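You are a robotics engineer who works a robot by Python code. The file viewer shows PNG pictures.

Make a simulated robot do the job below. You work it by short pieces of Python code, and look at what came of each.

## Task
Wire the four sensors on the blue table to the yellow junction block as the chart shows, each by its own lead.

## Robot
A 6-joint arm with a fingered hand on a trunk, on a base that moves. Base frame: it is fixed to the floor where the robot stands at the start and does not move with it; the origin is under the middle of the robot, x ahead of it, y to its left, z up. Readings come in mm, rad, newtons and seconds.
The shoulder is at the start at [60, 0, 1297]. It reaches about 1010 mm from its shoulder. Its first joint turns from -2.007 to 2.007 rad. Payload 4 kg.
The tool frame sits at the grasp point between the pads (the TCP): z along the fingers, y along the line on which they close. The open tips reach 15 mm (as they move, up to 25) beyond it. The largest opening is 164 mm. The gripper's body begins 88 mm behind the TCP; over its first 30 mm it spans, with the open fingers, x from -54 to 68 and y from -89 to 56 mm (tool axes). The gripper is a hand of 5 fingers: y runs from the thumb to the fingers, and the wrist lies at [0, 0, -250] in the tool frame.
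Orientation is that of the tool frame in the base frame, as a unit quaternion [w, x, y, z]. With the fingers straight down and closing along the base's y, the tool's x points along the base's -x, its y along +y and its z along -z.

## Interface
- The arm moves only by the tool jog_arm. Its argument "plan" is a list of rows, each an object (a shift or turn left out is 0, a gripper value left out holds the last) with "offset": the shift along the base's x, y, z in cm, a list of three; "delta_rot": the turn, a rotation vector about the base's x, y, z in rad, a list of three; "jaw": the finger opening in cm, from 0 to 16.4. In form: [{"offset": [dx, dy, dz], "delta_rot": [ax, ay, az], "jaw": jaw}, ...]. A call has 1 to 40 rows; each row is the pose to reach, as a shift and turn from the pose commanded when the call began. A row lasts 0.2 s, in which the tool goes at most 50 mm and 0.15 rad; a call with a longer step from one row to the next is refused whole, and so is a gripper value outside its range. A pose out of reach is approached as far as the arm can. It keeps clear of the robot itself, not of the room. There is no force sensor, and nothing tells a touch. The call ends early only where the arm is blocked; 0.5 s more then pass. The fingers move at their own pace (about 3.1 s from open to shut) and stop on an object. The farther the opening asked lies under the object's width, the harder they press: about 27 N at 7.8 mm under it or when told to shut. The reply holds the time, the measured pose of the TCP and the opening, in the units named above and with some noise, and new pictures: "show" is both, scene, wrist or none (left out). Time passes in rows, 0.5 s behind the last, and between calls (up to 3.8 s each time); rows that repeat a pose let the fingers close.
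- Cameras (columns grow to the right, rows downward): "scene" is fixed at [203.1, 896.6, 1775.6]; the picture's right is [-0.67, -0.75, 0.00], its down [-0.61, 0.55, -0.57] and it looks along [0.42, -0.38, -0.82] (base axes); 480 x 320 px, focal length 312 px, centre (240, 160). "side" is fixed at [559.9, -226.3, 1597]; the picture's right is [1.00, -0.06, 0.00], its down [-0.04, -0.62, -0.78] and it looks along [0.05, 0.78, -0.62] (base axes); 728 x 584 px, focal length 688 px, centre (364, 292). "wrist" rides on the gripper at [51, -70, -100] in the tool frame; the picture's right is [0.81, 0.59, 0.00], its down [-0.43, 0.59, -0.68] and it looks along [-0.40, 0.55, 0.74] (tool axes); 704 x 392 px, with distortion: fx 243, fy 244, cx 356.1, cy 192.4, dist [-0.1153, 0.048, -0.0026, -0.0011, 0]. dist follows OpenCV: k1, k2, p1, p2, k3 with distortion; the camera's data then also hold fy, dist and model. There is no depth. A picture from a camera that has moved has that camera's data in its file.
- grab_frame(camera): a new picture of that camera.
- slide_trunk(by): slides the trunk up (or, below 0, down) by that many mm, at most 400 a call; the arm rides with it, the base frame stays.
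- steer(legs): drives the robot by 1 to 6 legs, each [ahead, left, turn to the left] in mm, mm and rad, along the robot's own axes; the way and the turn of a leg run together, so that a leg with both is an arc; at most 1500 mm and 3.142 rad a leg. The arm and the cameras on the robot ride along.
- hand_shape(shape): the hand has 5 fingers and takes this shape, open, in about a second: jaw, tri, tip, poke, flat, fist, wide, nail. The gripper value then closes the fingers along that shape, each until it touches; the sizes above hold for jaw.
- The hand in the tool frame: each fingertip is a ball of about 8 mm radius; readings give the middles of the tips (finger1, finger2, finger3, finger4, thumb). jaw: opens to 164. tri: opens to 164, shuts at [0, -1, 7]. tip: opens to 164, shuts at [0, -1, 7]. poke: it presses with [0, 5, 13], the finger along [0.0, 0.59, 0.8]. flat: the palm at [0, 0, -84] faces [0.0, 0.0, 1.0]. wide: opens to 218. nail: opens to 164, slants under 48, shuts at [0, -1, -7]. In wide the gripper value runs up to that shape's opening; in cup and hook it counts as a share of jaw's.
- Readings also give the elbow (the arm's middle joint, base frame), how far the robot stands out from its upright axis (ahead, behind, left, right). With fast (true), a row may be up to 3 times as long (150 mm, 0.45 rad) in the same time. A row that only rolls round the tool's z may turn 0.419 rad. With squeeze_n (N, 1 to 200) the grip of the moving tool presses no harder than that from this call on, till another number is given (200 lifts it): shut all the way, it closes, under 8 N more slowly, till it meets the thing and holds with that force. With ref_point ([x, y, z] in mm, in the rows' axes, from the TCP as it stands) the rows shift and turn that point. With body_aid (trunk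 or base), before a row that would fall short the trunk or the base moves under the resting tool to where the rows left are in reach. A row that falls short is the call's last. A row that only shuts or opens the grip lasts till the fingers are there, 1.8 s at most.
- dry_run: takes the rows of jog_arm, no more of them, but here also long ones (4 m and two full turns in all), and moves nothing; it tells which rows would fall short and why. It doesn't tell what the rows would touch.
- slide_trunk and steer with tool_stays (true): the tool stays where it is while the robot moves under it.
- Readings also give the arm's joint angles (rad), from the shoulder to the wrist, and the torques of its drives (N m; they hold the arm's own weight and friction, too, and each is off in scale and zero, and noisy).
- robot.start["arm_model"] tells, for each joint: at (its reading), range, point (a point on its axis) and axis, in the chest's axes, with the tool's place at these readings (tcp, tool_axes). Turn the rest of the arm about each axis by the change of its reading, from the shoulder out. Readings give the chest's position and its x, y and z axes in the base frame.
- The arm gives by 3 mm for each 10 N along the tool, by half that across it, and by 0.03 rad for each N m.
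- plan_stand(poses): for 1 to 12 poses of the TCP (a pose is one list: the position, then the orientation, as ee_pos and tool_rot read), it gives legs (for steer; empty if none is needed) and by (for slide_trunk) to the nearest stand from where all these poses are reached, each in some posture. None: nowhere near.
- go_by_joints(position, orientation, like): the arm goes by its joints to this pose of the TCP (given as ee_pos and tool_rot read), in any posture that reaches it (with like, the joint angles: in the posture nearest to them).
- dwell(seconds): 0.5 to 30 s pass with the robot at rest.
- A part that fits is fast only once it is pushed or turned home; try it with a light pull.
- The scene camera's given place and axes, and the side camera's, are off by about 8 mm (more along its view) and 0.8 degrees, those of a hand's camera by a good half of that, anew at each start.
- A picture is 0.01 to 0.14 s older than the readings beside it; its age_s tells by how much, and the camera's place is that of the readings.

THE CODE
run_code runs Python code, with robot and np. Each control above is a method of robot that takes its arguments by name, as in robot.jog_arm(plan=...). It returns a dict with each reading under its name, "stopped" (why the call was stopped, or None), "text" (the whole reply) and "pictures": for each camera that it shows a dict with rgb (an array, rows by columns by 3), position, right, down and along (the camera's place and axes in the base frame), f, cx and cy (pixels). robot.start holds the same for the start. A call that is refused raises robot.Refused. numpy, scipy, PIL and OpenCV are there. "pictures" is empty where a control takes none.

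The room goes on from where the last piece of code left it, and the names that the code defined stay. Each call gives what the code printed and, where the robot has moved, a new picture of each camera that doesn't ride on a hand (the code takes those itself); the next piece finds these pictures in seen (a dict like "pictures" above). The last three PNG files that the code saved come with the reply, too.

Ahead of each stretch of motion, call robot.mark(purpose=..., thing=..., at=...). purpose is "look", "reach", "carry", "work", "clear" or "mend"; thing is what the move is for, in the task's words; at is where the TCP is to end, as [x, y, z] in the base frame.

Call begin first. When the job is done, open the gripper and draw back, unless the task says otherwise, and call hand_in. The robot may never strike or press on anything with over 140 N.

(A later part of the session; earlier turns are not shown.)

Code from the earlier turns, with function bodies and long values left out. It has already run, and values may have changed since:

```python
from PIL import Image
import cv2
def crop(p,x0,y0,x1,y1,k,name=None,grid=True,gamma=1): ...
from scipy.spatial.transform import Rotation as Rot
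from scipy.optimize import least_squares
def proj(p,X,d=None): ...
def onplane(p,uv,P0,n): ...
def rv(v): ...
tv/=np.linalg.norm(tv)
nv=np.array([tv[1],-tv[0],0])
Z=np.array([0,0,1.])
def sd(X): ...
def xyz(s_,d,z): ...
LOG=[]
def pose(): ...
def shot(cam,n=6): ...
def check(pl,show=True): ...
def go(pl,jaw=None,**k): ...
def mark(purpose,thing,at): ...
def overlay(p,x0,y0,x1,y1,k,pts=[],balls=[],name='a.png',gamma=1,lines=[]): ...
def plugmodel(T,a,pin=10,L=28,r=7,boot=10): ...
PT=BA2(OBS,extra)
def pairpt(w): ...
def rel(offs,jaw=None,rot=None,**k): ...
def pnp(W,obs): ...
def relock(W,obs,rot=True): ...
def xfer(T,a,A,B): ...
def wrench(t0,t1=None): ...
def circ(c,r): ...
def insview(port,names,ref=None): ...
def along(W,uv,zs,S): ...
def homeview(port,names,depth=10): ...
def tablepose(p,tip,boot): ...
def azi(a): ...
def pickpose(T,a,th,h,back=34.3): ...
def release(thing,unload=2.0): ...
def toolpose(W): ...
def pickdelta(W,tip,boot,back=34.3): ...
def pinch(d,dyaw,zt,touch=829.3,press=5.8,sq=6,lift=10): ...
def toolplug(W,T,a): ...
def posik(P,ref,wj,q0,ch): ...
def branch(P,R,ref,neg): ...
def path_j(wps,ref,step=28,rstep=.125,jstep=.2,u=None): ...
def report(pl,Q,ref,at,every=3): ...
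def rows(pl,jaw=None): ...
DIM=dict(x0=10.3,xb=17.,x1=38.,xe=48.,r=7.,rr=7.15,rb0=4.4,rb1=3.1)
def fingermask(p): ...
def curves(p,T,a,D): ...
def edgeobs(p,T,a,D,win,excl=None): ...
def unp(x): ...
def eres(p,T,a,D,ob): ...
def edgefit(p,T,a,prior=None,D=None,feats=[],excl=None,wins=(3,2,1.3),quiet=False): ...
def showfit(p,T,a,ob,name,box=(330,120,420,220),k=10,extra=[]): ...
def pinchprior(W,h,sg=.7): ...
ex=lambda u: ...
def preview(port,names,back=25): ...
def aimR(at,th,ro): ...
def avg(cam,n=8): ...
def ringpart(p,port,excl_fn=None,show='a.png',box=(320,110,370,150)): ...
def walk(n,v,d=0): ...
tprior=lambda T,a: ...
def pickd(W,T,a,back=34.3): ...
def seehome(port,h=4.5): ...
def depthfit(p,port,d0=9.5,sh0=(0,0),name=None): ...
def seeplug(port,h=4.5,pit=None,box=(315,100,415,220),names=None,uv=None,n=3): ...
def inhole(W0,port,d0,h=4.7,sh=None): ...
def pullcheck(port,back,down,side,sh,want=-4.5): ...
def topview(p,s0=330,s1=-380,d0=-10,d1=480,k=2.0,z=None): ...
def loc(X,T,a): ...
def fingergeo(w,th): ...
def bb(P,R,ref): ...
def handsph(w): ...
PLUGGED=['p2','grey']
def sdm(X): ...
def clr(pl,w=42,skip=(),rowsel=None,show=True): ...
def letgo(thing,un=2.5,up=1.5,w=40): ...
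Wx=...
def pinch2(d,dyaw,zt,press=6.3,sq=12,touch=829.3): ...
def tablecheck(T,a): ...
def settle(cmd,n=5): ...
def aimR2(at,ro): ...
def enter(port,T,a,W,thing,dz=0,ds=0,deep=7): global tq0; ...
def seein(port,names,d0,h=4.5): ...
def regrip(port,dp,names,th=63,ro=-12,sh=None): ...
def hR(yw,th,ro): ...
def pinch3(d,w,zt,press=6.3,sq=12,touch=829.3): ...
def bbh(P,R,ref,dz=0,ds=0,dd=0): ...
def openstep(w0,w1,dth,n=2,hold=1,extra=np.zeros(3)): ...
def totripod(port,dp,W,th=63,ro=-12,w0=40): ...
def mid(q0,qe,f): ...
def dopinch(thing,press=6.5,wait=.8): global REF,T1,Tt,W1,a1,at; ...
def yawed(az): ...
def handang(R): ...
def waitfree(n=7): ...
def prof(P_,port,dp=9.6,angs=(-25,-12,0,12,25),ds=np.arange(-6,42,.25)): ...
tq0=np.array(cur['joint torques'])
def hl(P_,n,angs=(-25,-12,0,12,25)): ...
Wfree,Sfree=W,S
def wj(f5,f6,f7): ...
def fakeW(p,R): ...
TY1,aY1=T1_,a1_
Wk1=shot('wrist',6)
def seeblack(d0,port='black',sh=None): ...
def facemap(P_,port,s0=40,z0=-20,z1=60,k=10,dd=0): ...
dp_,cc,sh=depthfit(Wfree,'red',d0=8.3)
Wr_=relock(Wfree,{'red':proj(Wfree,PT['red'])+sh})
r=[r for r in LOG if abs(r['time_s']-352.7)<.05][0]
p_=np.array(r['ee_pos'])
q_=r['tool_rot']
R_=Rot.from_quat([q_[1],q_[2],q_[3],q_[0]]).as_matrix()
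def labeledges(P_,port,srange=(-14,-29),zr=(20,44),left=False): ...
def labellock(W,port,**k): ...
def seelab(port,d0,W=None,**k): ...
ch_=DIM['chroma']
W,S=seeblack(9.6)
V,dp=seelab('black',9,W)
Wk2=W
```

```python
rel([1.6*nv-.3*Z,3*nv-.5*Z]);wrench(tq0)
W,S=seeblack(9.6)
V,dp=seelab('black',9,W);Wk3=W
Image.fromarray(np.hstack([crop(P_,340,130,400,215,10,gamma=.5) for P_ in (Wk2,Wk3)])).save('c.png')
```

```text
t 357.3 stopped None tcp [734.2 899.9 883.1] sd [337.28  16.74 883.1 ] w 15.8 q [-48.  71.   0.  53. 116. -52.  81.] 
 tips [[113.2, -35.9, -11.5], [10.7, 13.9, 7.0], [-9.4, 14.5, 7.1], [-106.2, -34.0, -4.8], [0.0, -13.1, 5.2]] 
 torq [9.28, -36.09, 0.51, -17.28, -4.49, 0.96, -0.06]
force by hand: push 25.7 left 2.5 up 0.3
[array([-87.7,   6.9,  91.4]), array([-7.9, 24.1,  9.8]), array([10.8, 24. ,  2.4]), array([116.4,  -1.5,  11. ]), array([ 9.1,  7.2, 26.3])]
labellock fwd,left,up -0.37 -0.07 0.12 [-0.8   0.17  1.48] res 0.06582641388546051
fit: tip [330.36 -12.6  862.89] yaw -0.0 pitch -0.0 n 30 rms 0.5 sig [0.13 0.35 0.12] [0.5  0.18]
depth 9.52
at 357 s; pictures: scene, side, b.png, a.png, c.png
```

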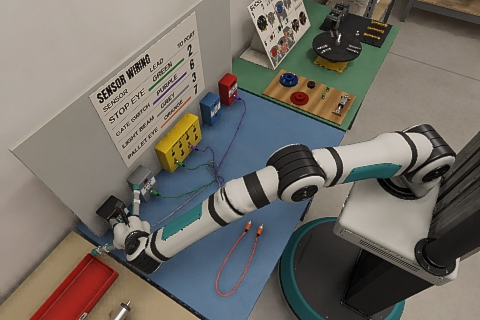

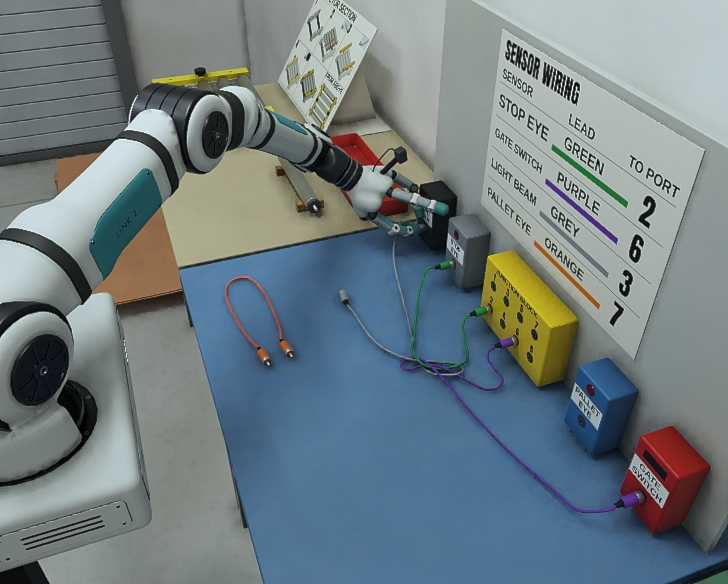

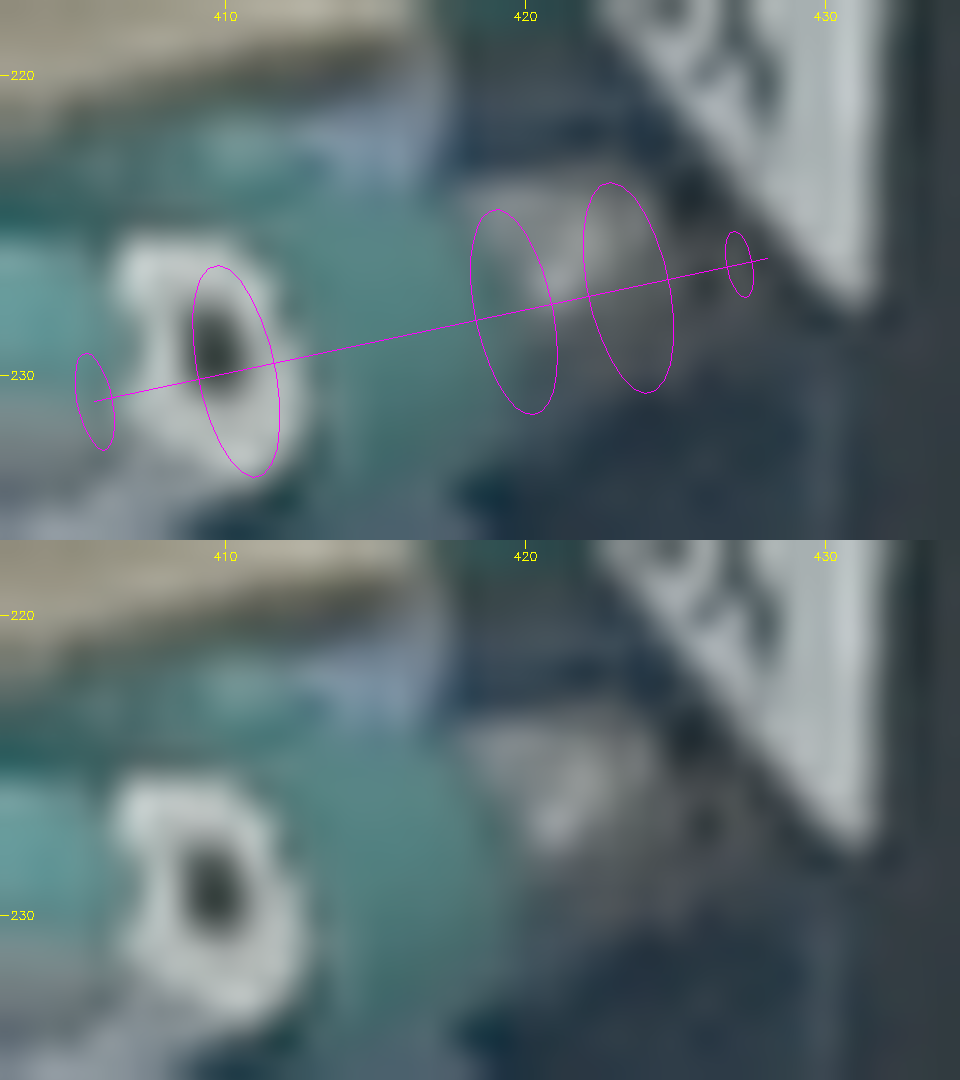

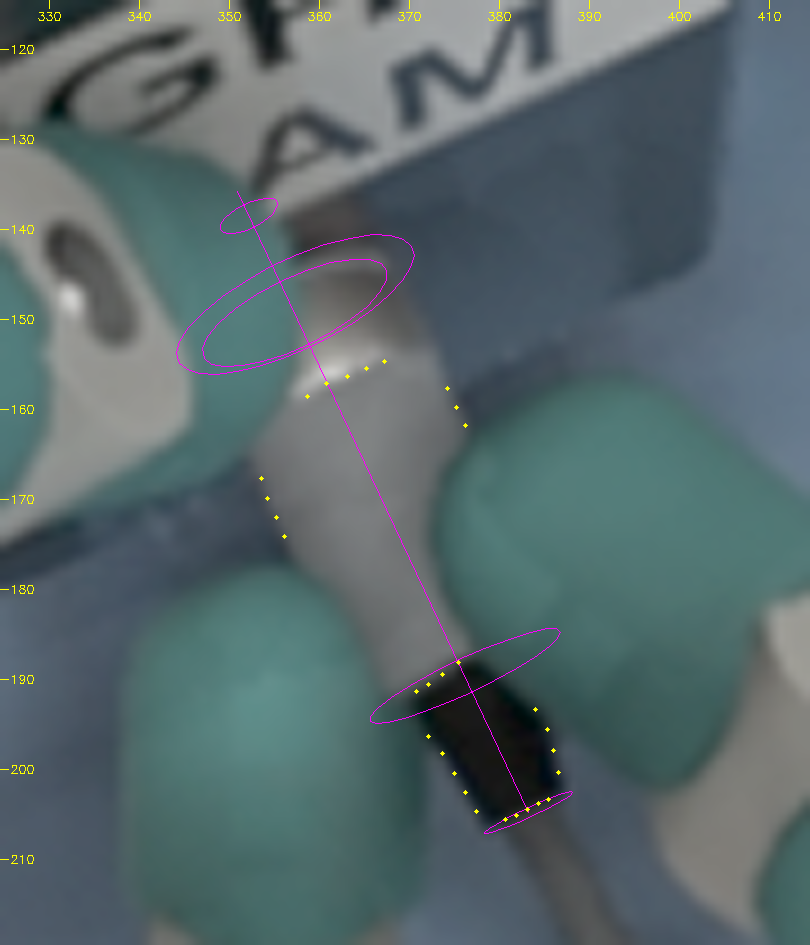

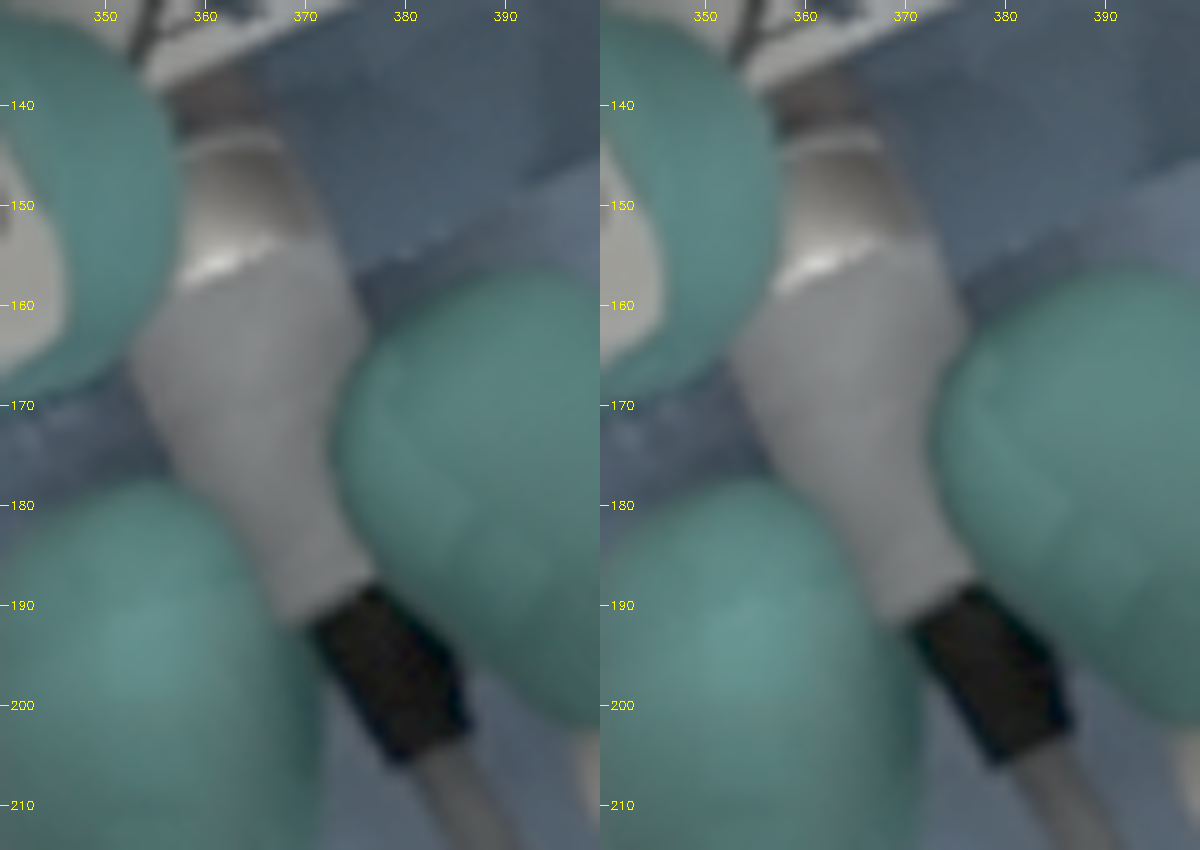

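```python
rel([-4*nv-.3*Z,-9*nv-.7*Z-.3*tv,-12*nv-.9*Z-.4*tv]);wrench(tq0)
W,S=seeblack(9.6)
V,dp=seelab('black',9,W);Wk4=W
Image.fromarray(np.hstack([crop(P_,340,130,400,215,10,gamma=.5) for P_ in (Wk3,Wk4)])).save('c.png')
```

```text
t 358.4 stopped None tcp [730.4 898.6 879.4] sd [337.15  20.75 879.4 ] w 15.5 q [-48.  70.   0.  55. 114. -52.  83.] 
 tips [[113.2, -35.9, -11.5], [10.9, 9.0, 6.5], [-11.0, 11.2, 6.5], [-106.2, -34.0, -4.8], [0.2, -17.9, 6.3]] 
 torq [3.08, -32.84, 0.76, -12.21, -1.86, -0.67, 0.03]
force by hand: push 7.0 left -1.0 up 1.0
[array([-87.6,  11.4,  88.2]), array([-7. , 25.1,  9.9]), array([13.1, 26.1,  0.8]), array([116.2,   2.7,   7.1]), array([ 9.7,  7.3, 25.5])]
labellock fwd,left,up -0.2 -0.52 1.02 [-1.08  0.32  1.12] res 0.07336336261885101
fit: tip [329.57 -12.27 862.9 ] yaw -2.1 pitch -0.1 n 34 rms 0.33 sig [0.11 0.26 0.14] [0.38 0.19]
depth 9.19
at 358 s; pictures: scene, side, b.png, a.png, c.png
```

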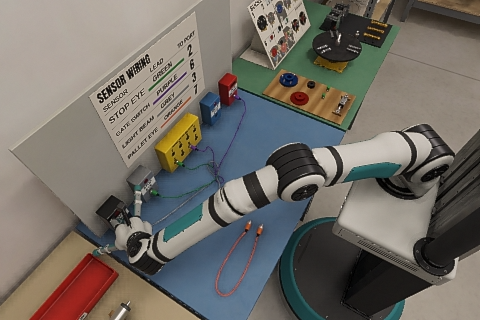

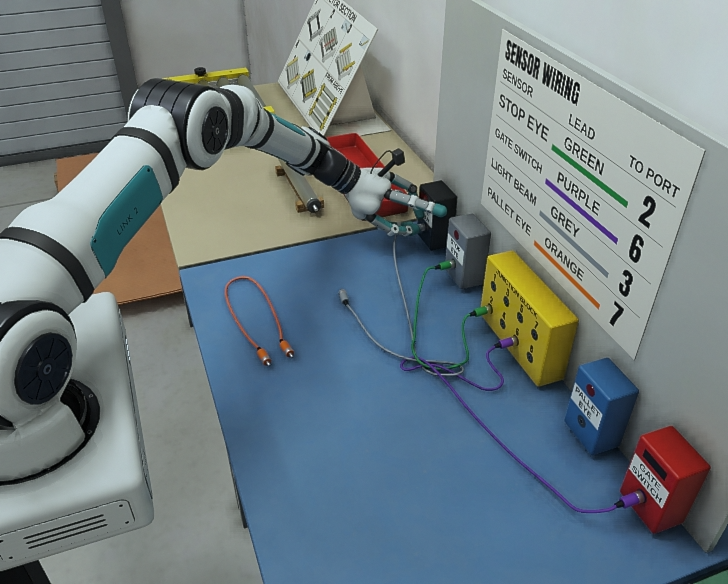

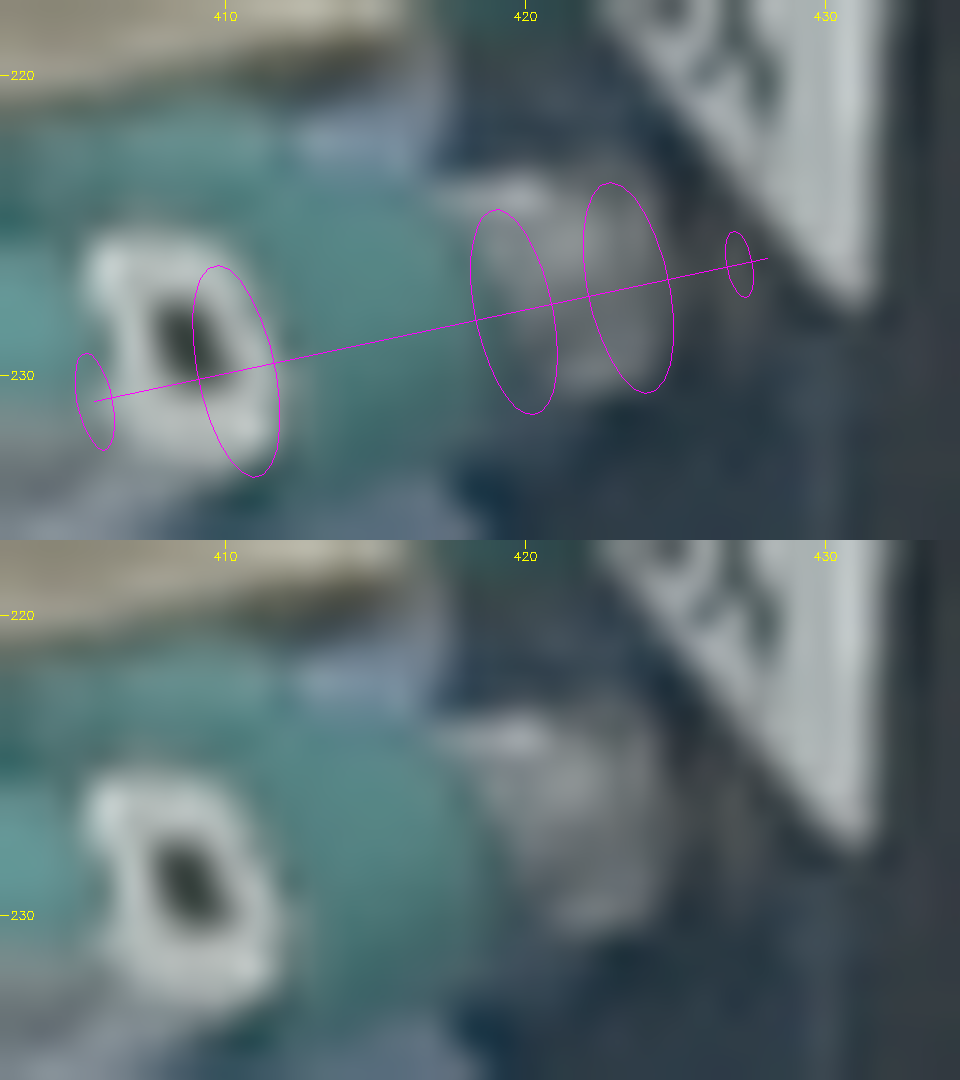

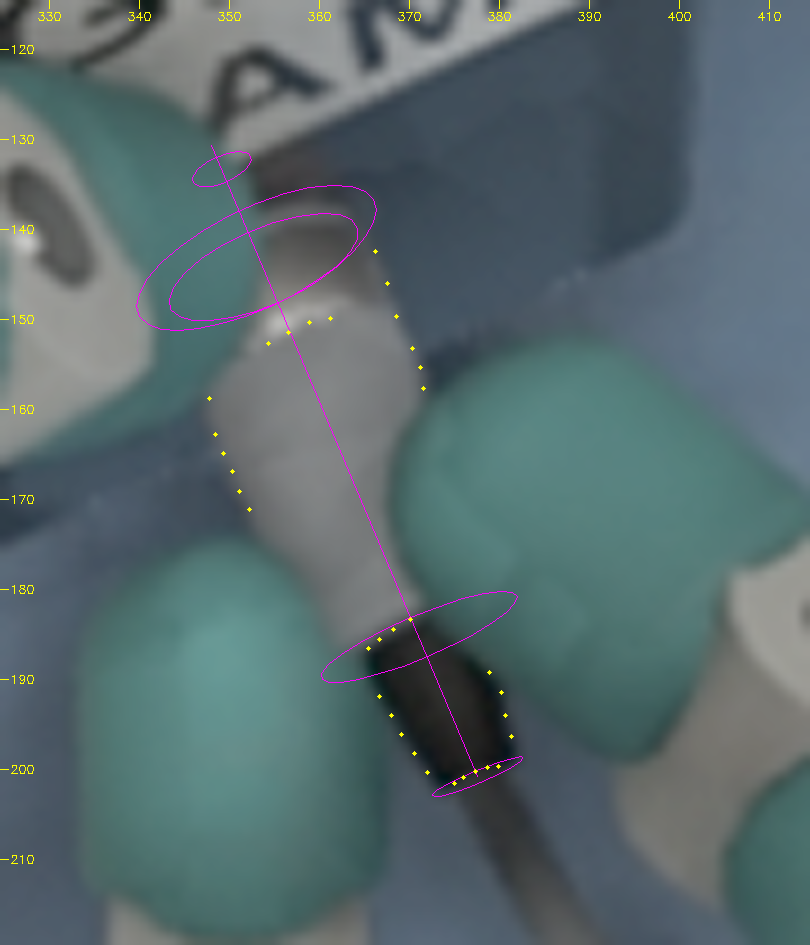

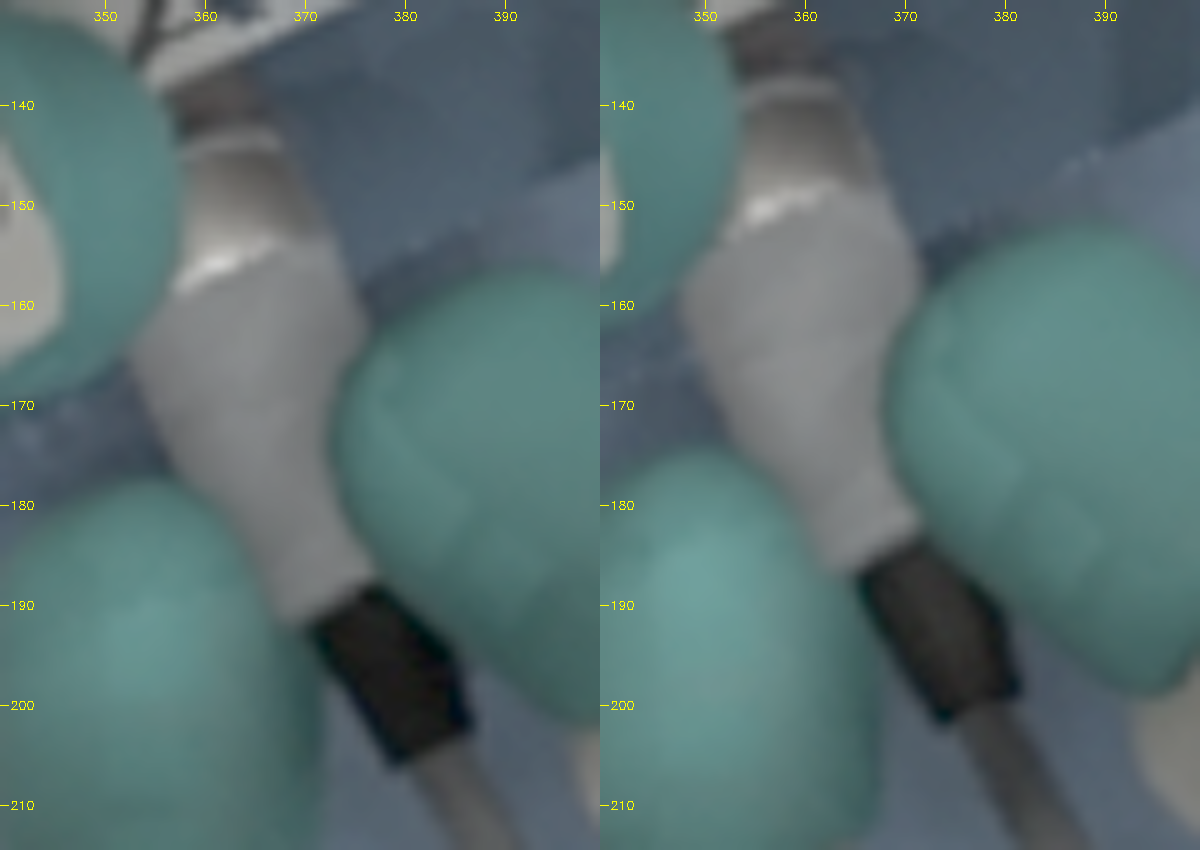

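```python
def showlog(t0,t1,port):
    for r in LOG:
        if t0<=r['time_s']<=t1:
            t=np.array(r['fingertips']);p=np.array(r['ee_pos']);q_=r['tool_rot'];R=Rot.from_quat([q_[1],q_[2],q_[3],q_[0]]).as_matrix()
            m=(t[1]+t[2])/2
            print(r['time_s'],'w',r['width'],'hg',round((t[1,0]-t[2,0])/2,1),'pair tool',m.round(1),'th',t[4,1:],'f1',t[0,0],'theta',np.degrees(np.arcsin(R[:,2]@nv)).round(),'pair',(sd(p+R@m)-sd(PT[port])).round(1),'thumb',(sd(p+R@t[4])-sd(PT[port])).round(1))
showlog(135,156,'grey');print();showlog(203,212,'p6');print();showlog(244,266,'p6');print();showlog(303,317,'red')
```

```text
135.5 w 16.3 hg 11.0 pair tool [ 0.1 14.   6.6] th [-15.6   6.1] f1 112.5 theta 48.0 pair [-0.4 32.9  4. ] thumb [-0.2 13.3 26.2]
136.7 w 16.6 hg 11.2 pair tool [ 0.3 14.   7.5] th [-15.6   6.1] f1 112.5 theta 47.0 pair [-0.  30.8  2.8] thumb [ 0.8 11.8 25.6]
138.1 w 16.4 hg 11.2 pair tool [ 0.3 14.   7.5] th [-15.5   6.1] f1 113.0 theta 48.0 pair [-0.3 27.5  4.9] thumb [ 0.4  8.7 27.7]
139.2 w 16.0 hg 11.2 pair tool [ 0.3 14.   7.5] th [-15.5   6.1] f1 112.4 theta 48.0 pair [ 0.2 27.5  5.7] thumb [ 0.9  8.7 28.5]
140.3 w 15.8 hg 11.2 pair tool [ 0.3 14.   7.5] th [-15.5   6.1] f1 111.6 theta 48.0 pair [ 0.1 27.5  5.7] thumb [ 0.7  8.8 28.6]
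141.6 w 16.9 hg 10.8 pair tool [ 0.2 12.5  7. ] th [-16.    5.5] f1 112.9 theta 51.0 pair [ 0.8 25.9  6.2] thumb [ 1.   9.2 29.3]
143.7 w 16.9 hg 10.8 pair tool [ 0.2 12.2  6.9] th [-17.7   6.4] f1 112.7 theta 57.0 pair [ 0.7 24.9  5.5] thumb [ 1.8  8.9 30.8]
145.0 w 38.7 hg 11.3 pair tool [-0.3 17.9  3. ] th [-26.5   6.5] f1 112.7 theta 58.0 pair [ 0.1 36.5  0.6] thumb [ 0.1 10.  36.3]
146.4 w 37.2 hg 11.0 pair tool [ 0.4 24.   6.1] th [-27.1   5.7] f1 112.7 theta 69.0 pair [  0.6  33.9 -21.7] thumb [ 2.2 16.  26.1]
147.1 w 36.1 hg 11.3 pair tool [ 0.1 23.   5.9] th [-27.1   5.7] f1 112.7 theta 69.0 pair [  0.9  34.  -21.2] thumb [ 2.1 16.1 25.6]
149.0 w 36.5 hg 11.8 pair tool [-0.2 20.4  5.4] th [-27.1   5.7] f1 112.7 theta 52.0 pair [ -1.3  55.4 -27.7] thumb [-1.2 26.1  9.5]
150.5 w 37.7 hg 14.6 pair tool [ 0.2 21.5  6.4] th [-27.1   5.7] f1 112.7 theta 52.0 pair [ -1.1  53.6 -29.3] thumb [-0.7 24.4  9.5]
154.7 w 12.0 hg 8.6 pair tool [0.2 4.8 3.9] th [-13.2   6.1] f1 111.7 theta 55.0 pair [  0.4  48.8 -24.6] thumb [  0.8  36.8 -11.1]
155.8 w 13.0 hg 11.9 pair tool [-0.2 13.4  8. ] th [-14.5   6.7] f1 111.2 theta 55.0 pair [  0.3  48.3 -34. ] thumb [ -0.1  33.5 -10.3]

203.3 w 16.1 hg 10.6 pair tool [-0.3 14.2  6.9] th [-16.9   7. ] f1 113.2 theta 50.0 pair [ 0.7 34.6  3.7] thumb [ 4.9 14.6 27.1]
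204.6 w 17.2 hg 11.2 pair tool [-0.2 14.7  7.1] th [-16.9   7. ] f1 113.2 theta 50.0 pair [ 1.2 30.6  4.7] thumb [ 5.7 10.2 28.5]
206.1 w 15.4 hg 10.6 pair tool [ 0.5 13.2  6.7] th [-16.6   7.2] f1 113.2 theta 50.0 pair [ 0.8 28.2  6.2] thumb [ 5.8  8.7 28.2]
207.3 w 46.3 hg 11.9 pair tool [-2.  22.4  2.2] th [-29.4   6.7] f1 113.2 theta 53.0 pair [ 1.9 46.4 -0.9] thumb [ 8.4 11.3 37. ]
208.9 w 38.7 hg 16.1 pair tool [ 0.1 22.   7.2] th [-28.2   6.6] f1 113.2 theta 53.0 pair [-1.  41.9 -3.5] thumb [ 7.6 11.9 35.8]
210.3 w 45.9 hg 18.4 pair tool [ 0.1 25.2  7.7] th [-30.8   7.4] f1 113.2 theta 46.0 pair [ 45.7  48.9 -16.4] thumb [52.  10.5 23.8]

244.7 w 15.9 hg 10.9 pair tool [ 0.2 13.   6.8] th [-15.8   7.5] f1 113.1 theta 47.0 pair [ 0.  32.7  5.1] thumb [ 5.  12.6 25.2]
246.0 w 16.5 hg 10.4 pair tool [-0.5 13.8  7.8] th [-14.6   6. ] f1 113.1 theta 47.0 pair [ 1.7 26.2  4.6] thumb [ 6.3  8.  26. ]
246.9 w 16.9 hg 10.4 pair tool [-0.5 13.8  7.8] th [-14.3   5.5] f1 113.1 theta 47.0 pair [ 0.9 24.4  3.8] thumb [ 5.4  6.8 25.4]
248.0 w 15.2 hg 10.8 pair tool [ 0.2 11.2  7.2] th [-17.8   7.2] f1 113.1 theta 48.0 pair [-0.2 25.8  5.8] thumb [ 4.7  6.3 26.6]
249.1 w 15.1 hg 10.6 pair tool [ 0.  11.9  6.8] th [-16.1   6.9] f1 113.1 theta 48.0 pair [-0.2 27.3  5.7] thumb [ 4.2  8.3 25.8]
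249.7 w 15.5 hg 10.6 pair tool [ 0.  11.9  6.8] th [-16.1   6.9] f1 113.1 theta 48.0 pair [-0.1 27.   5.6] thumb [ 4.2  8.1 25.7]
250.3 w 17.2 hg 10.9 pair tool [-0.2 12.2  6.4] th [-16.5   6.2] f1 113.1 theta 48.0 pair [ 0.1 27.3  5.3] thumb [ 4.9  8.2 26.1]
250.9 w 16.7 hg 10.9 pair tool [-0.2 12.2  6.4] th [-16.5   6.2] f1 113.1 theta 48.0 pair [ 0.2 27.3  5.4] thumb [ 5.   8.1 26.2]
252.0 w 29.2 hg 11.6 pair tool [-1.  16.4  5.9] th [-18.4   4. ] f1 113.1 theta 54.0 pair [ 0.6 26.9  2.2] thumb [ 6.4  7.8 30.8]
253.3 w 37.4 hg 11.4 pair tool [ 0.3 22.2  6.3] th [-24.    4.6] f1 113.1 theta 64.0 pair [-0.  28.9 -0.2] thumb [ 9.2 10.  41. ]
254.1 w 35.1 hg 11.4 pair tool [ 0.3 22.2  6.3] th [-24.    4.6] f1 113.1 theta 64.0 pair [-1.9 28.3 -0.2] thumb [ 7.3  9.5 41. ]
254.9 w 33.5 hg 11.2 pair tool [ 0.6 20.1  5.8] th [-23.8   6.3] f1 113.1 theta 64.0 pair [-0.2 28.6  2.7] thumb [ 9.3  8.7 40.7]
255.7 w 32.5 hg 12.1 pair tool [-0.5 19.2  5.6] th [-23.8   6.3] f1 113.1 theta 64.0 pair [ 1.1 29.   3.4] thumb [ 9.3  9.2 40.8]
256.8 w 41.3 hg 12.8 pair tool [ 0.3 21.6  4.6] th [-25.9   5. ] f1 113.1 theta 64.0 pair [ 0.7 29.9  4.1] thumb [ 9.3  8.4 45.6]
257.5 w 39.8 hg 13.7 pair tool [-0.1 23.2  5.8] th [-27.2   5. ] f1 113.1 theta 63.0 pair [ 0.4 31.6  1.7] thumb [ 9.6  9.9 46.3]
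258.2 w 39.9 hg 16.1 pair tool [ 0.1 22.8  6.2] th [-27.3   6. ] f1 113.1 theta 63.0 pair [ 0.2 31.3  1.9] thumb [ 9.9  9.1 45.7]
259.5 w 36.5 hg 15.8 pair tool [-1.2 21.3  6.8] th [-23.9   5.2] f1 113.2 theta 63.0 pair [ -3.5  28.7 -16.6] thumb [ 4.   9.8 23.8]
262.5 w 17.5 hg 8.0 pair tool [-0.1 11.4  4.8] th [-14.1   5.6] f1 104.0 theta 63.0 pair [-0.  28.5 -9.1] thumb [ 2.  16.1 13. ]
263.6 w 17.9 hg 8.5 pair tool [-0.6 11.4  5.4] th [-11.3   2.8] f1 90.8 theta 63.0 pair [ 0.5 23.3 -8. ] thumb [ 1.7 15.2 13.3]
264.5 w 17.9 hg 9.0 pair tool [-0.1 12.   5.4] th [-10.7   3. ] f1 90.1 theta 63.0 pair [-0.1 22.7 -7. ] thumb [ 1.2 14.5 14.2]
265.4 w 17.3 hg 9.0 pair tool [-0.1 11.2  6. ] th [-11.4   3.4] f1 89.0 theta 63.0 pair [-0.8 22.9 -7.4] thumb [ 1.  15.1 14. ]
265.8 w 17.1 hg 9.0 pair tool [-0.1 11.2  6. ] th [-11.4   3.4] f1 89.0 theta 63.0 pair [-0.8 23.3 -7.4] thumb [ 1.  15.6 14. ]

303.6 w 16.6 hg 10.6 pair tool [-0.6 13.8  7. ] th [-16.3   7. ] f1 113.5 theta 49.0 pair [ 1.1 28.   3.8] thumb [ 8.2  8.3 25.5]
304.9 w 16.6 hg 10.7 pair tool [-0.5 14.2  7.8] th [-15.6   5. ] f1 113.5 theta 49.0 pair [ 1.5 26.6  2.1] thumb [ 8.3  9.1 25.4]
306.4 w 16.6 hg 10.6 pair tool [-0.4 14.2  7.5] th [-14.1   6.7] f1 113.5 theta 49.0 pair [ 0.8 26.3  3.1] thumb [ 6.6  8.2 24. ]
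307.7 w 16.1 hg 11.1 pair tool [-1.  14.1  7.6] th [-14.1   6.7] f1 113.5 theta 50.0 pair [ 0.7 25.5  2.7] thumb [ 6.4  8.1 24.3]
309.2 w 8.1 hg -9.4 pair tool [ 0.3  6.2 -3.8] th [-21.8   8.4] f1 113.5 theta 64.0 pair [-5.1 33.  17.6] thumb [ 1.1  9.6 36.2]
311.0 w 16.5 hg 11.2 pair tool [-0.9 13.8  6.9] th [-15.5   6.6] f1 113.5 theta 64.0 pair [ 2.1 26.9  4.2] thumb [ 9.3 14.2 29.6]
312.5 w 43.0 hg 16.2 pair tool [-0.2 23.2  6.4] th [-27.5   5.2] f1 113.5 theta 70.0 pair [-2.4 25.4  3.8] thumb [11.5  9.1 49.7]
314.1 w 41.7 hg 16.1 pair tool [ 0.  22.   5.7] th [-28.9   6.3] f1 111.1 theta 62.0 pair [ -3.6  35.3 -18.3] thumb [ 8.9 11.1 24.7]
316.6 w 16.6 hg 10.4 pair tool [-1.2 13.9  7.4] th [-15.2   7.2] f1 111.1 theta 62.0 pair [ -2.2  34.7 -13.1] thumb [ 3.3 21.4 12.3]
at 358 s; pictures: none, as the robot has not moved
```

```python
def release_plan(U,Cs,steps):
    """U: unloaded TCP of the present command; Cs: where the pair's middle is to be; steps (theta gain, jaw, share)"""
    R0=pose()[1];C0=U+R0@pairpt(16);pl=[];jw=[]
    for dth,w,f in steps:
        R=rv(R0[:,0]*np.radians(dth))@R0;pl.append((C0+(Cs-C0)*f-R@pairpt(w),R));jw.append(w)
    return pl,jw
U=xyz(335.4,20.4,880.4);Cs=PT['black']+1.0*tv-24.8*nv+3.0*Z
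steps=[(5.5,18,.4),(11.5,23,.7),(16.5,29,.9),(20.5,35,1),(23,40,1)]
pl,jw=release_plan(U,Cs,steps)
check(pl)
for i in range(len(pl)):
    p,R=pl[i];print(np.degrees(np.arcsin(R[:,2]@nv)).round(1),(sd(p+R@[0,-(jw[i]+16)/2,6.5])-sd(PT['black'])).round(1),end=' ');clr([pl[i]],jw[i])
```

```text
rows 5 margin deg 24.5 err 0.0 max dq 0.17 min|j6| 52.0 end q [-50.  71.   0.  66.  78. -57. 116.] wrist min d,z 223.0 959.0
54.3 [ 9.   8.3 27.4] clear: {'grey': (10.6, 0, 'f1'), 'black': (-1.5, 0, 'th')}
60.3 [11.1  8.  32.3] clear: {'table': (23.0, 0, 'f3'), 'grey': (15.1, 0, 'f1'), 'black': (-1.7, 0, 'th')}
65.3 [13.3  8.  38. ] clear: {'table': (19.1, 0, 'f3'), 'grey': (19.3, 0, 'f1'), 'black': (-1.7, 0, 'th')}
69.3 [15.5  8.5 43.6] clear: {'table': (16.3, 0, 'f3'), 'grey': (23.1, 0, 'f1'), 'black': (-1.3, 0, 'th')}
71.8 [17.3  9.  48.3] clear: {'table': (14.8, 0, 'f3'), 'black': (-0.8, 0, 'th')}
at 358 s; pictures: none, as the robot has not moved
```

```python
def goU(pl,U,jaw=None,**k):
    p0,R0=pose();return go([(p-U+p0,R) for p,R in pl],jaw,**k)
steps=[(7,18,.5),(14,23,.85),(19.5,29,1),(23.5,35,1),(25.5,41,1),(25.5,41,1)]
pl,jw=release_plan(U,Cs,steps);check(pl);clr(pl,jw)
mark('clear','grey lead plug in LIGHT BEAM',pl[-1][0])
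goU(pl,U,jw,squeeze_n=1)
ok=waitfree()
W,S=seeblack(9.6)
V,dp=seelab('black',9,W);Wk5=W
```

```text
rows 6 margin deg 23.0 err 0.0 max dq 0.21 min|j6| 51.0 end q [-50.  72.   0.  67.  74. -58. 118.] wrist min d,z 227.0 950.0
clear: {'table': (12.9, 5, 'f3'), 'grey': (11.6, 0, 'f1'), 'black': (-1.1, 0, 'th')}
t 360.1 stopped None tcp [729.3 900.3 888.1] sd [339.09  21.31 888.1 ] w 48.9 q [-50.  71.   0.  68.  74. -58. 119.] 
 tips [[113.2, -35.9, -11.5], [12.3, 25.4, 5.1], [-11.0, 26.3, 5.3], [-106.2, -34.0, -4.8], [0.0, -33.1, 4.9]] 
 torq [-0.15, -32.24, 0.85, -11.14, -1.34, -1.12, -0.1]
 miss [ 1.35 -1.68  0.78] [0.31 0.03 0.26]
360.1 11.6 [12.3 25.4  5.1] [-11.   26.3   5.3] [  0.  -33.1   4.9] 48.9
360.9 11.6 [12.  25.8  6.3] [-11.3  25.5   6.1] [  0.8 -30.9   7.7] 41.4
361.6 11.1 [11.6 24.3  6. ] [-10.7  25.4   5.5] [  0. -30.   7.] 40.1
362.4 11.9 [11.9 22.6  5.6] [-11.8  21.7   4.8] [  0.1 -28.5   6.5] 38.5
363.1 7.2 [ 7.4 17.2  2.9] [-7.  15.8  2. ] [  0.1 -27.    5.7] 38.1
363.9 17.0 [17.6 22.7  6.8] [-16.4  22.7   7.1] [  0.3 -29.3   6.4] 42.3
[array([-85.2,  26.8, 100.9]), array([-16.2,  23.1,  10.8]), array([15.8, 22.2, -0.9]), array([119.8,  16.5,  23.1]), array([16.9,  9.1, 52.2])]
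labellock fwd,left,up -1.64 -0.59 1.05 [-0.59  0.81 -0.26] res 0.053105639829865936
fit: tip [330.64  -9.49 863.17] yaw 0.4 pitch 0.0 n 46 rms 0.5 sig [0.35 0.3  0.62] [0.38 0.17]
depth 6.41
at 364 s; pictures: scene, side, b.png, a.png
```

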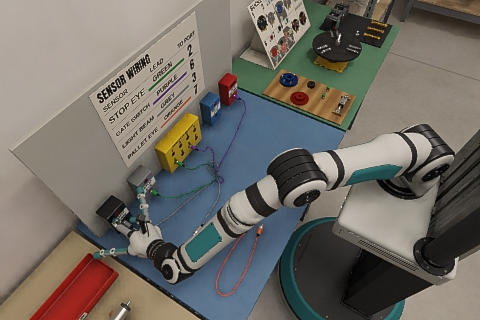

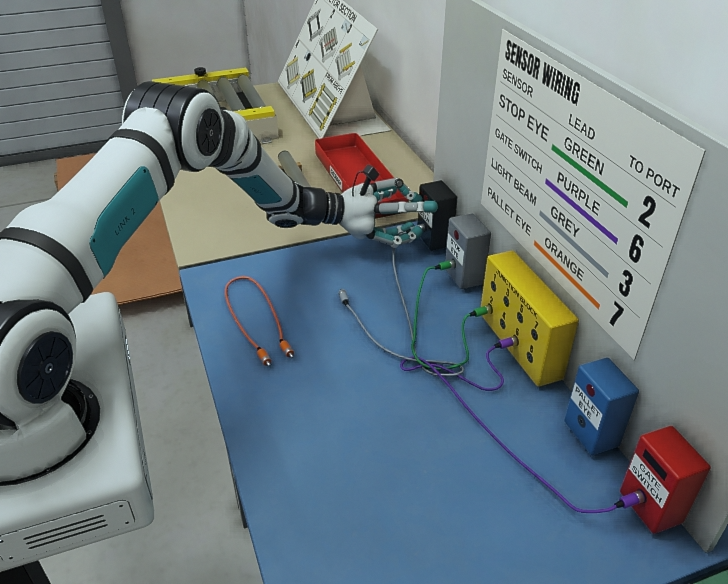

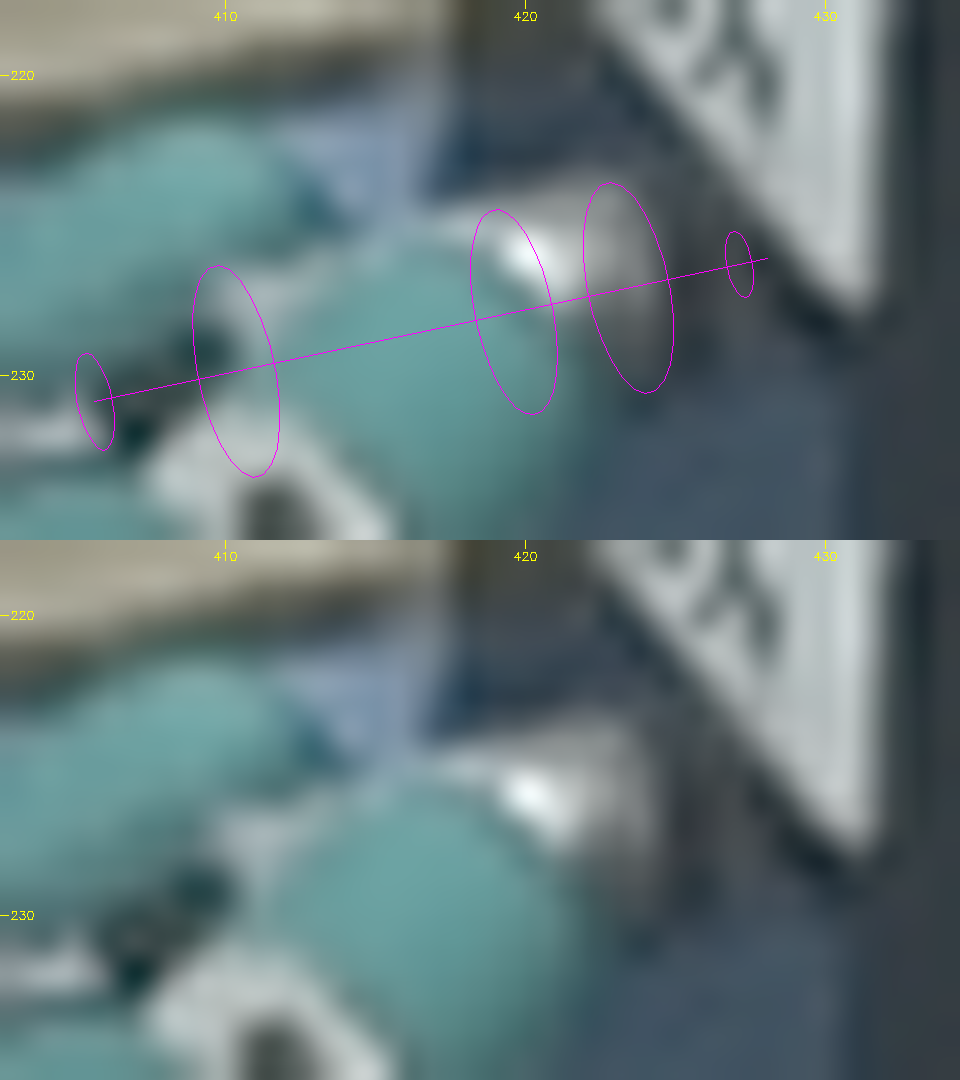

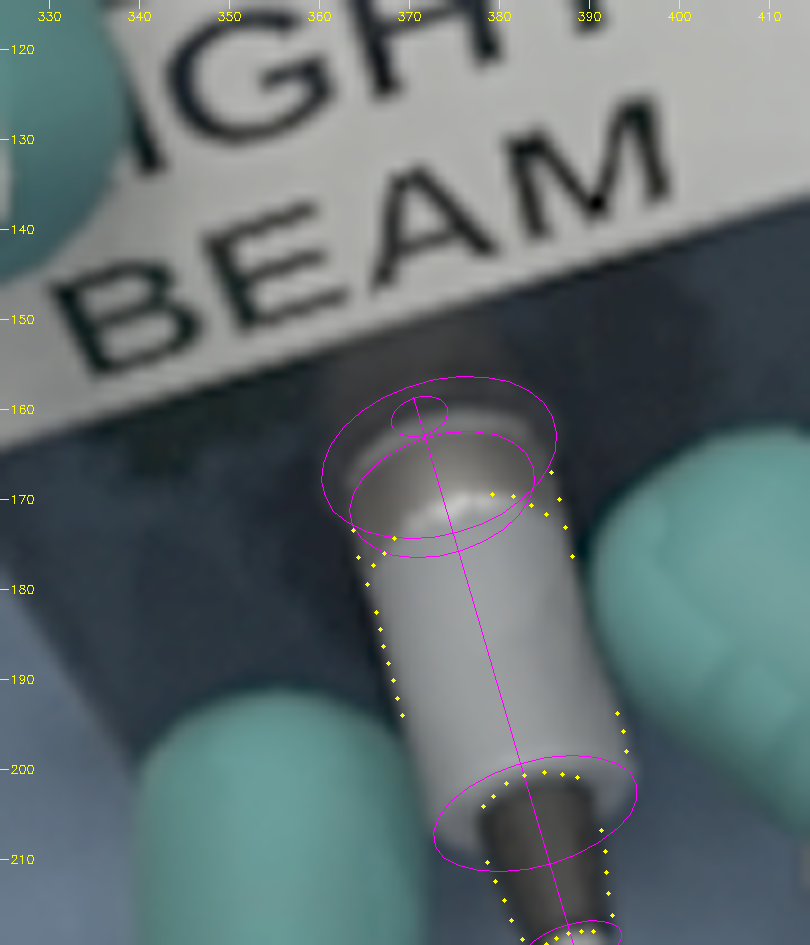

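```python
def profplot(items,name='a.png'):
    img=np.full((200*len(items)+20,1400,3),255,np.uint8)
    for d_ in range(-6,46,2):
        cv2.line(img,((d_+6)*27,0),((d_+6)*27,len(img)),(225,225,225),1);cv2.putText(img,str(d_),((d_+6)*27,len(img)-5),0,.45,(0,0,0),1)
    for i,(P_,n,lab) in enumerate(items):
        ds,c,rim=prof(P_,n,angs=(-10,0,10,20),ds=np.arange(-6,46,.2));y0=200*(i+1);c=c/c.max()*190
        for ch,col in enumerate(((255,0,0),(0,160,0),(0,0,255))):
            cv2.polylines(img,[np.c_[(ds+6)*27,y0-c[:,ch]].astype(np.int32)],False,col,1)
        cv2.line(img,(int((rim+6)*27),y0),(int((rim+6)*27),y0-150),(0,0,0),1);cv2.putText(img,lab,(1100,y0-170),0,.7,(0,0,0),1)
    Image.fromarray(img).save(name)
profplot([(labellock(Wx,'grey'),'grey','green free'),(labellock(Wfree,'red'),'red','purple free'),(labellock(Wk3,'black'),'black','grey pushed'),(labellock(Wk4,'black'),'black','grey pulled'),(labellock(Wk5,'black'),'black','grey free')])
Image.fromarray(np.hstack([facemap(labellock(Wx,'grey'),'grey',k=8,z0=-40),facemap(labellock(Wk5,'black'),'black',k=8,z0=-40)])).save('b.png')
```

```text
labellock fwd,left,up -2.24 -0.7 1.1 [-0.27  0.87  0.  ] res 0.03594626750752994
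labellock fwd,left,up -1.85 -0.44 0.57 [-0.39  0.95  0.31] res 0.017397131204333505
labellock fwd,left,up -0.37 -0.07 0.12 [-0.8   0.17  1.48] res 0.06582641388546051
labellock fwd,left,up -0.2 -0.52 1.02 [-1.08  0.32  1.12] res 0.07336336261885101
labellock fwd,left,up -1.64 -0.59 1.05 [-0.59  0.81 -0.26] res 0.053105639829865936
labellock fwd,left,up -2.24 -0.7 1.1 [-0.27  0.87  0.  ] res 0.03594626750752994
labellock fwd,left,up -1.64 -0.59 1.05 [-0.59  0.81 -0.26] res 0.053105639829865936
at 364 s; pictures: a.png, b.png
```

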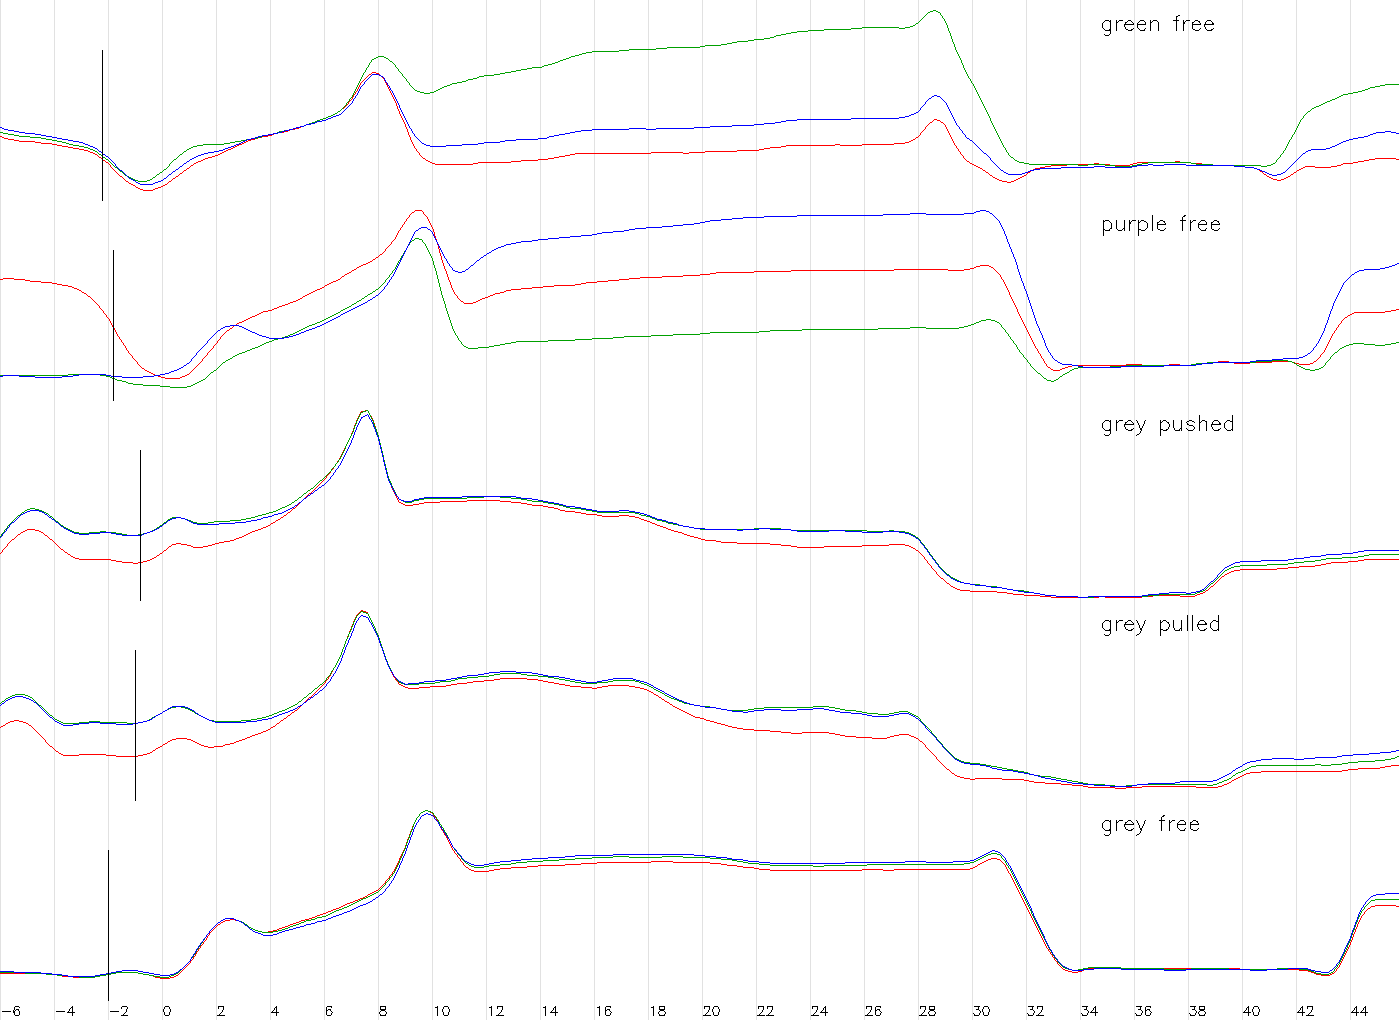

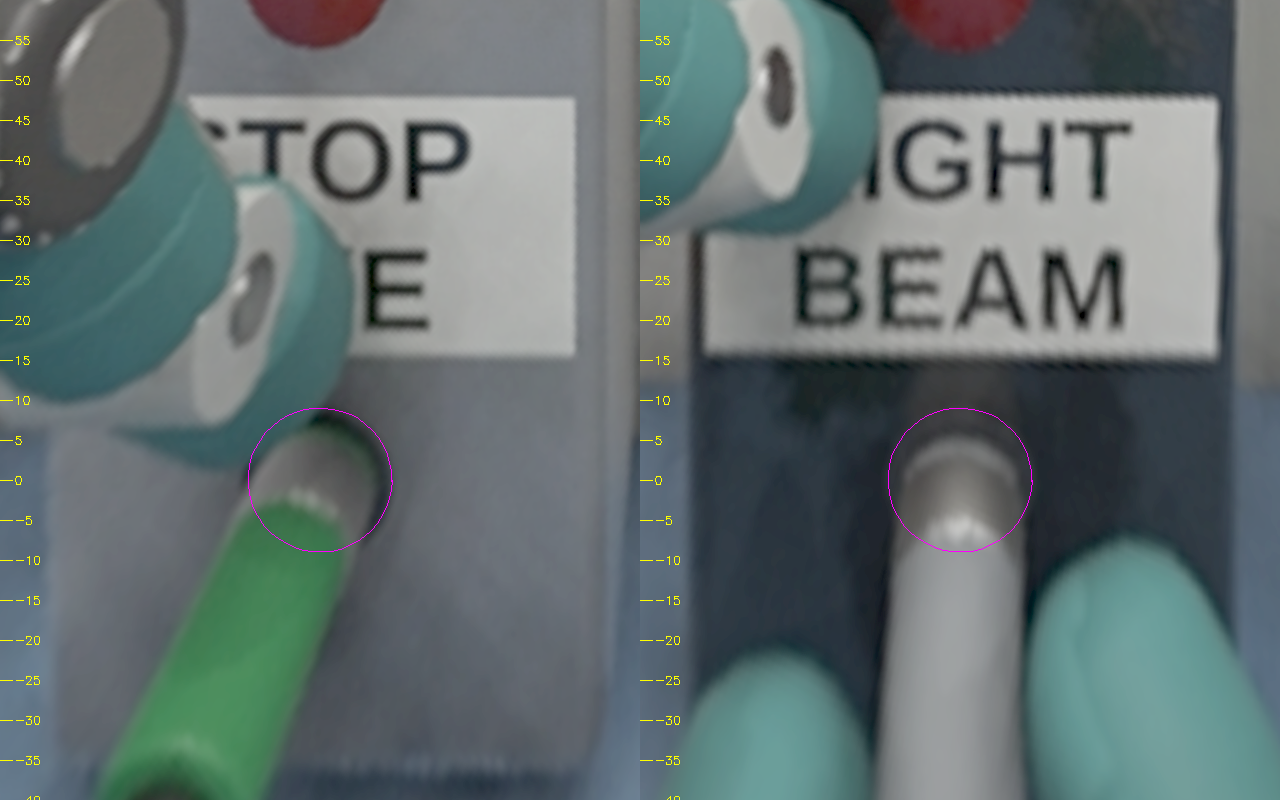

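```python
PLUGGED.append('black')
S=shot('side',12);C=shot('scene',8)
DIM['chroma']=1
T,a,ob=edgefit(S,TY1,aY1,prior=tprior,wins=(4,3,2,1.3))
DIM['chroma']=0
Tb,ab,ob=edgefit(S,T,a,prior=tprior,wins=(2,1.3))
overlay(S,328,280,368,315,22,lines=plugmodel(T,a),name='a.png',gamma=.7)
Image.fromarray(topview(S,400,-150,-10,300,2.4)).save('b.png')
crop(S,385,335,505,405,10,'c.png',gamma=.7)
```

```text
fit: tip [245.92 200.39 827.6 ] yaw 84.1 pitch 0.0 n 55 rms 0.25 sig [0.56 0.51 0.1 ] [1.06 0.18]
fit: tip [246.19 201.34 827.6 ] yaw 86.1 pitch 0.0 n 59 rms 0.58 sig [0.94 0.44 0.1 ] [1.56 0.18]
at 364 s; pictures: a.png, b.png, c.png
```

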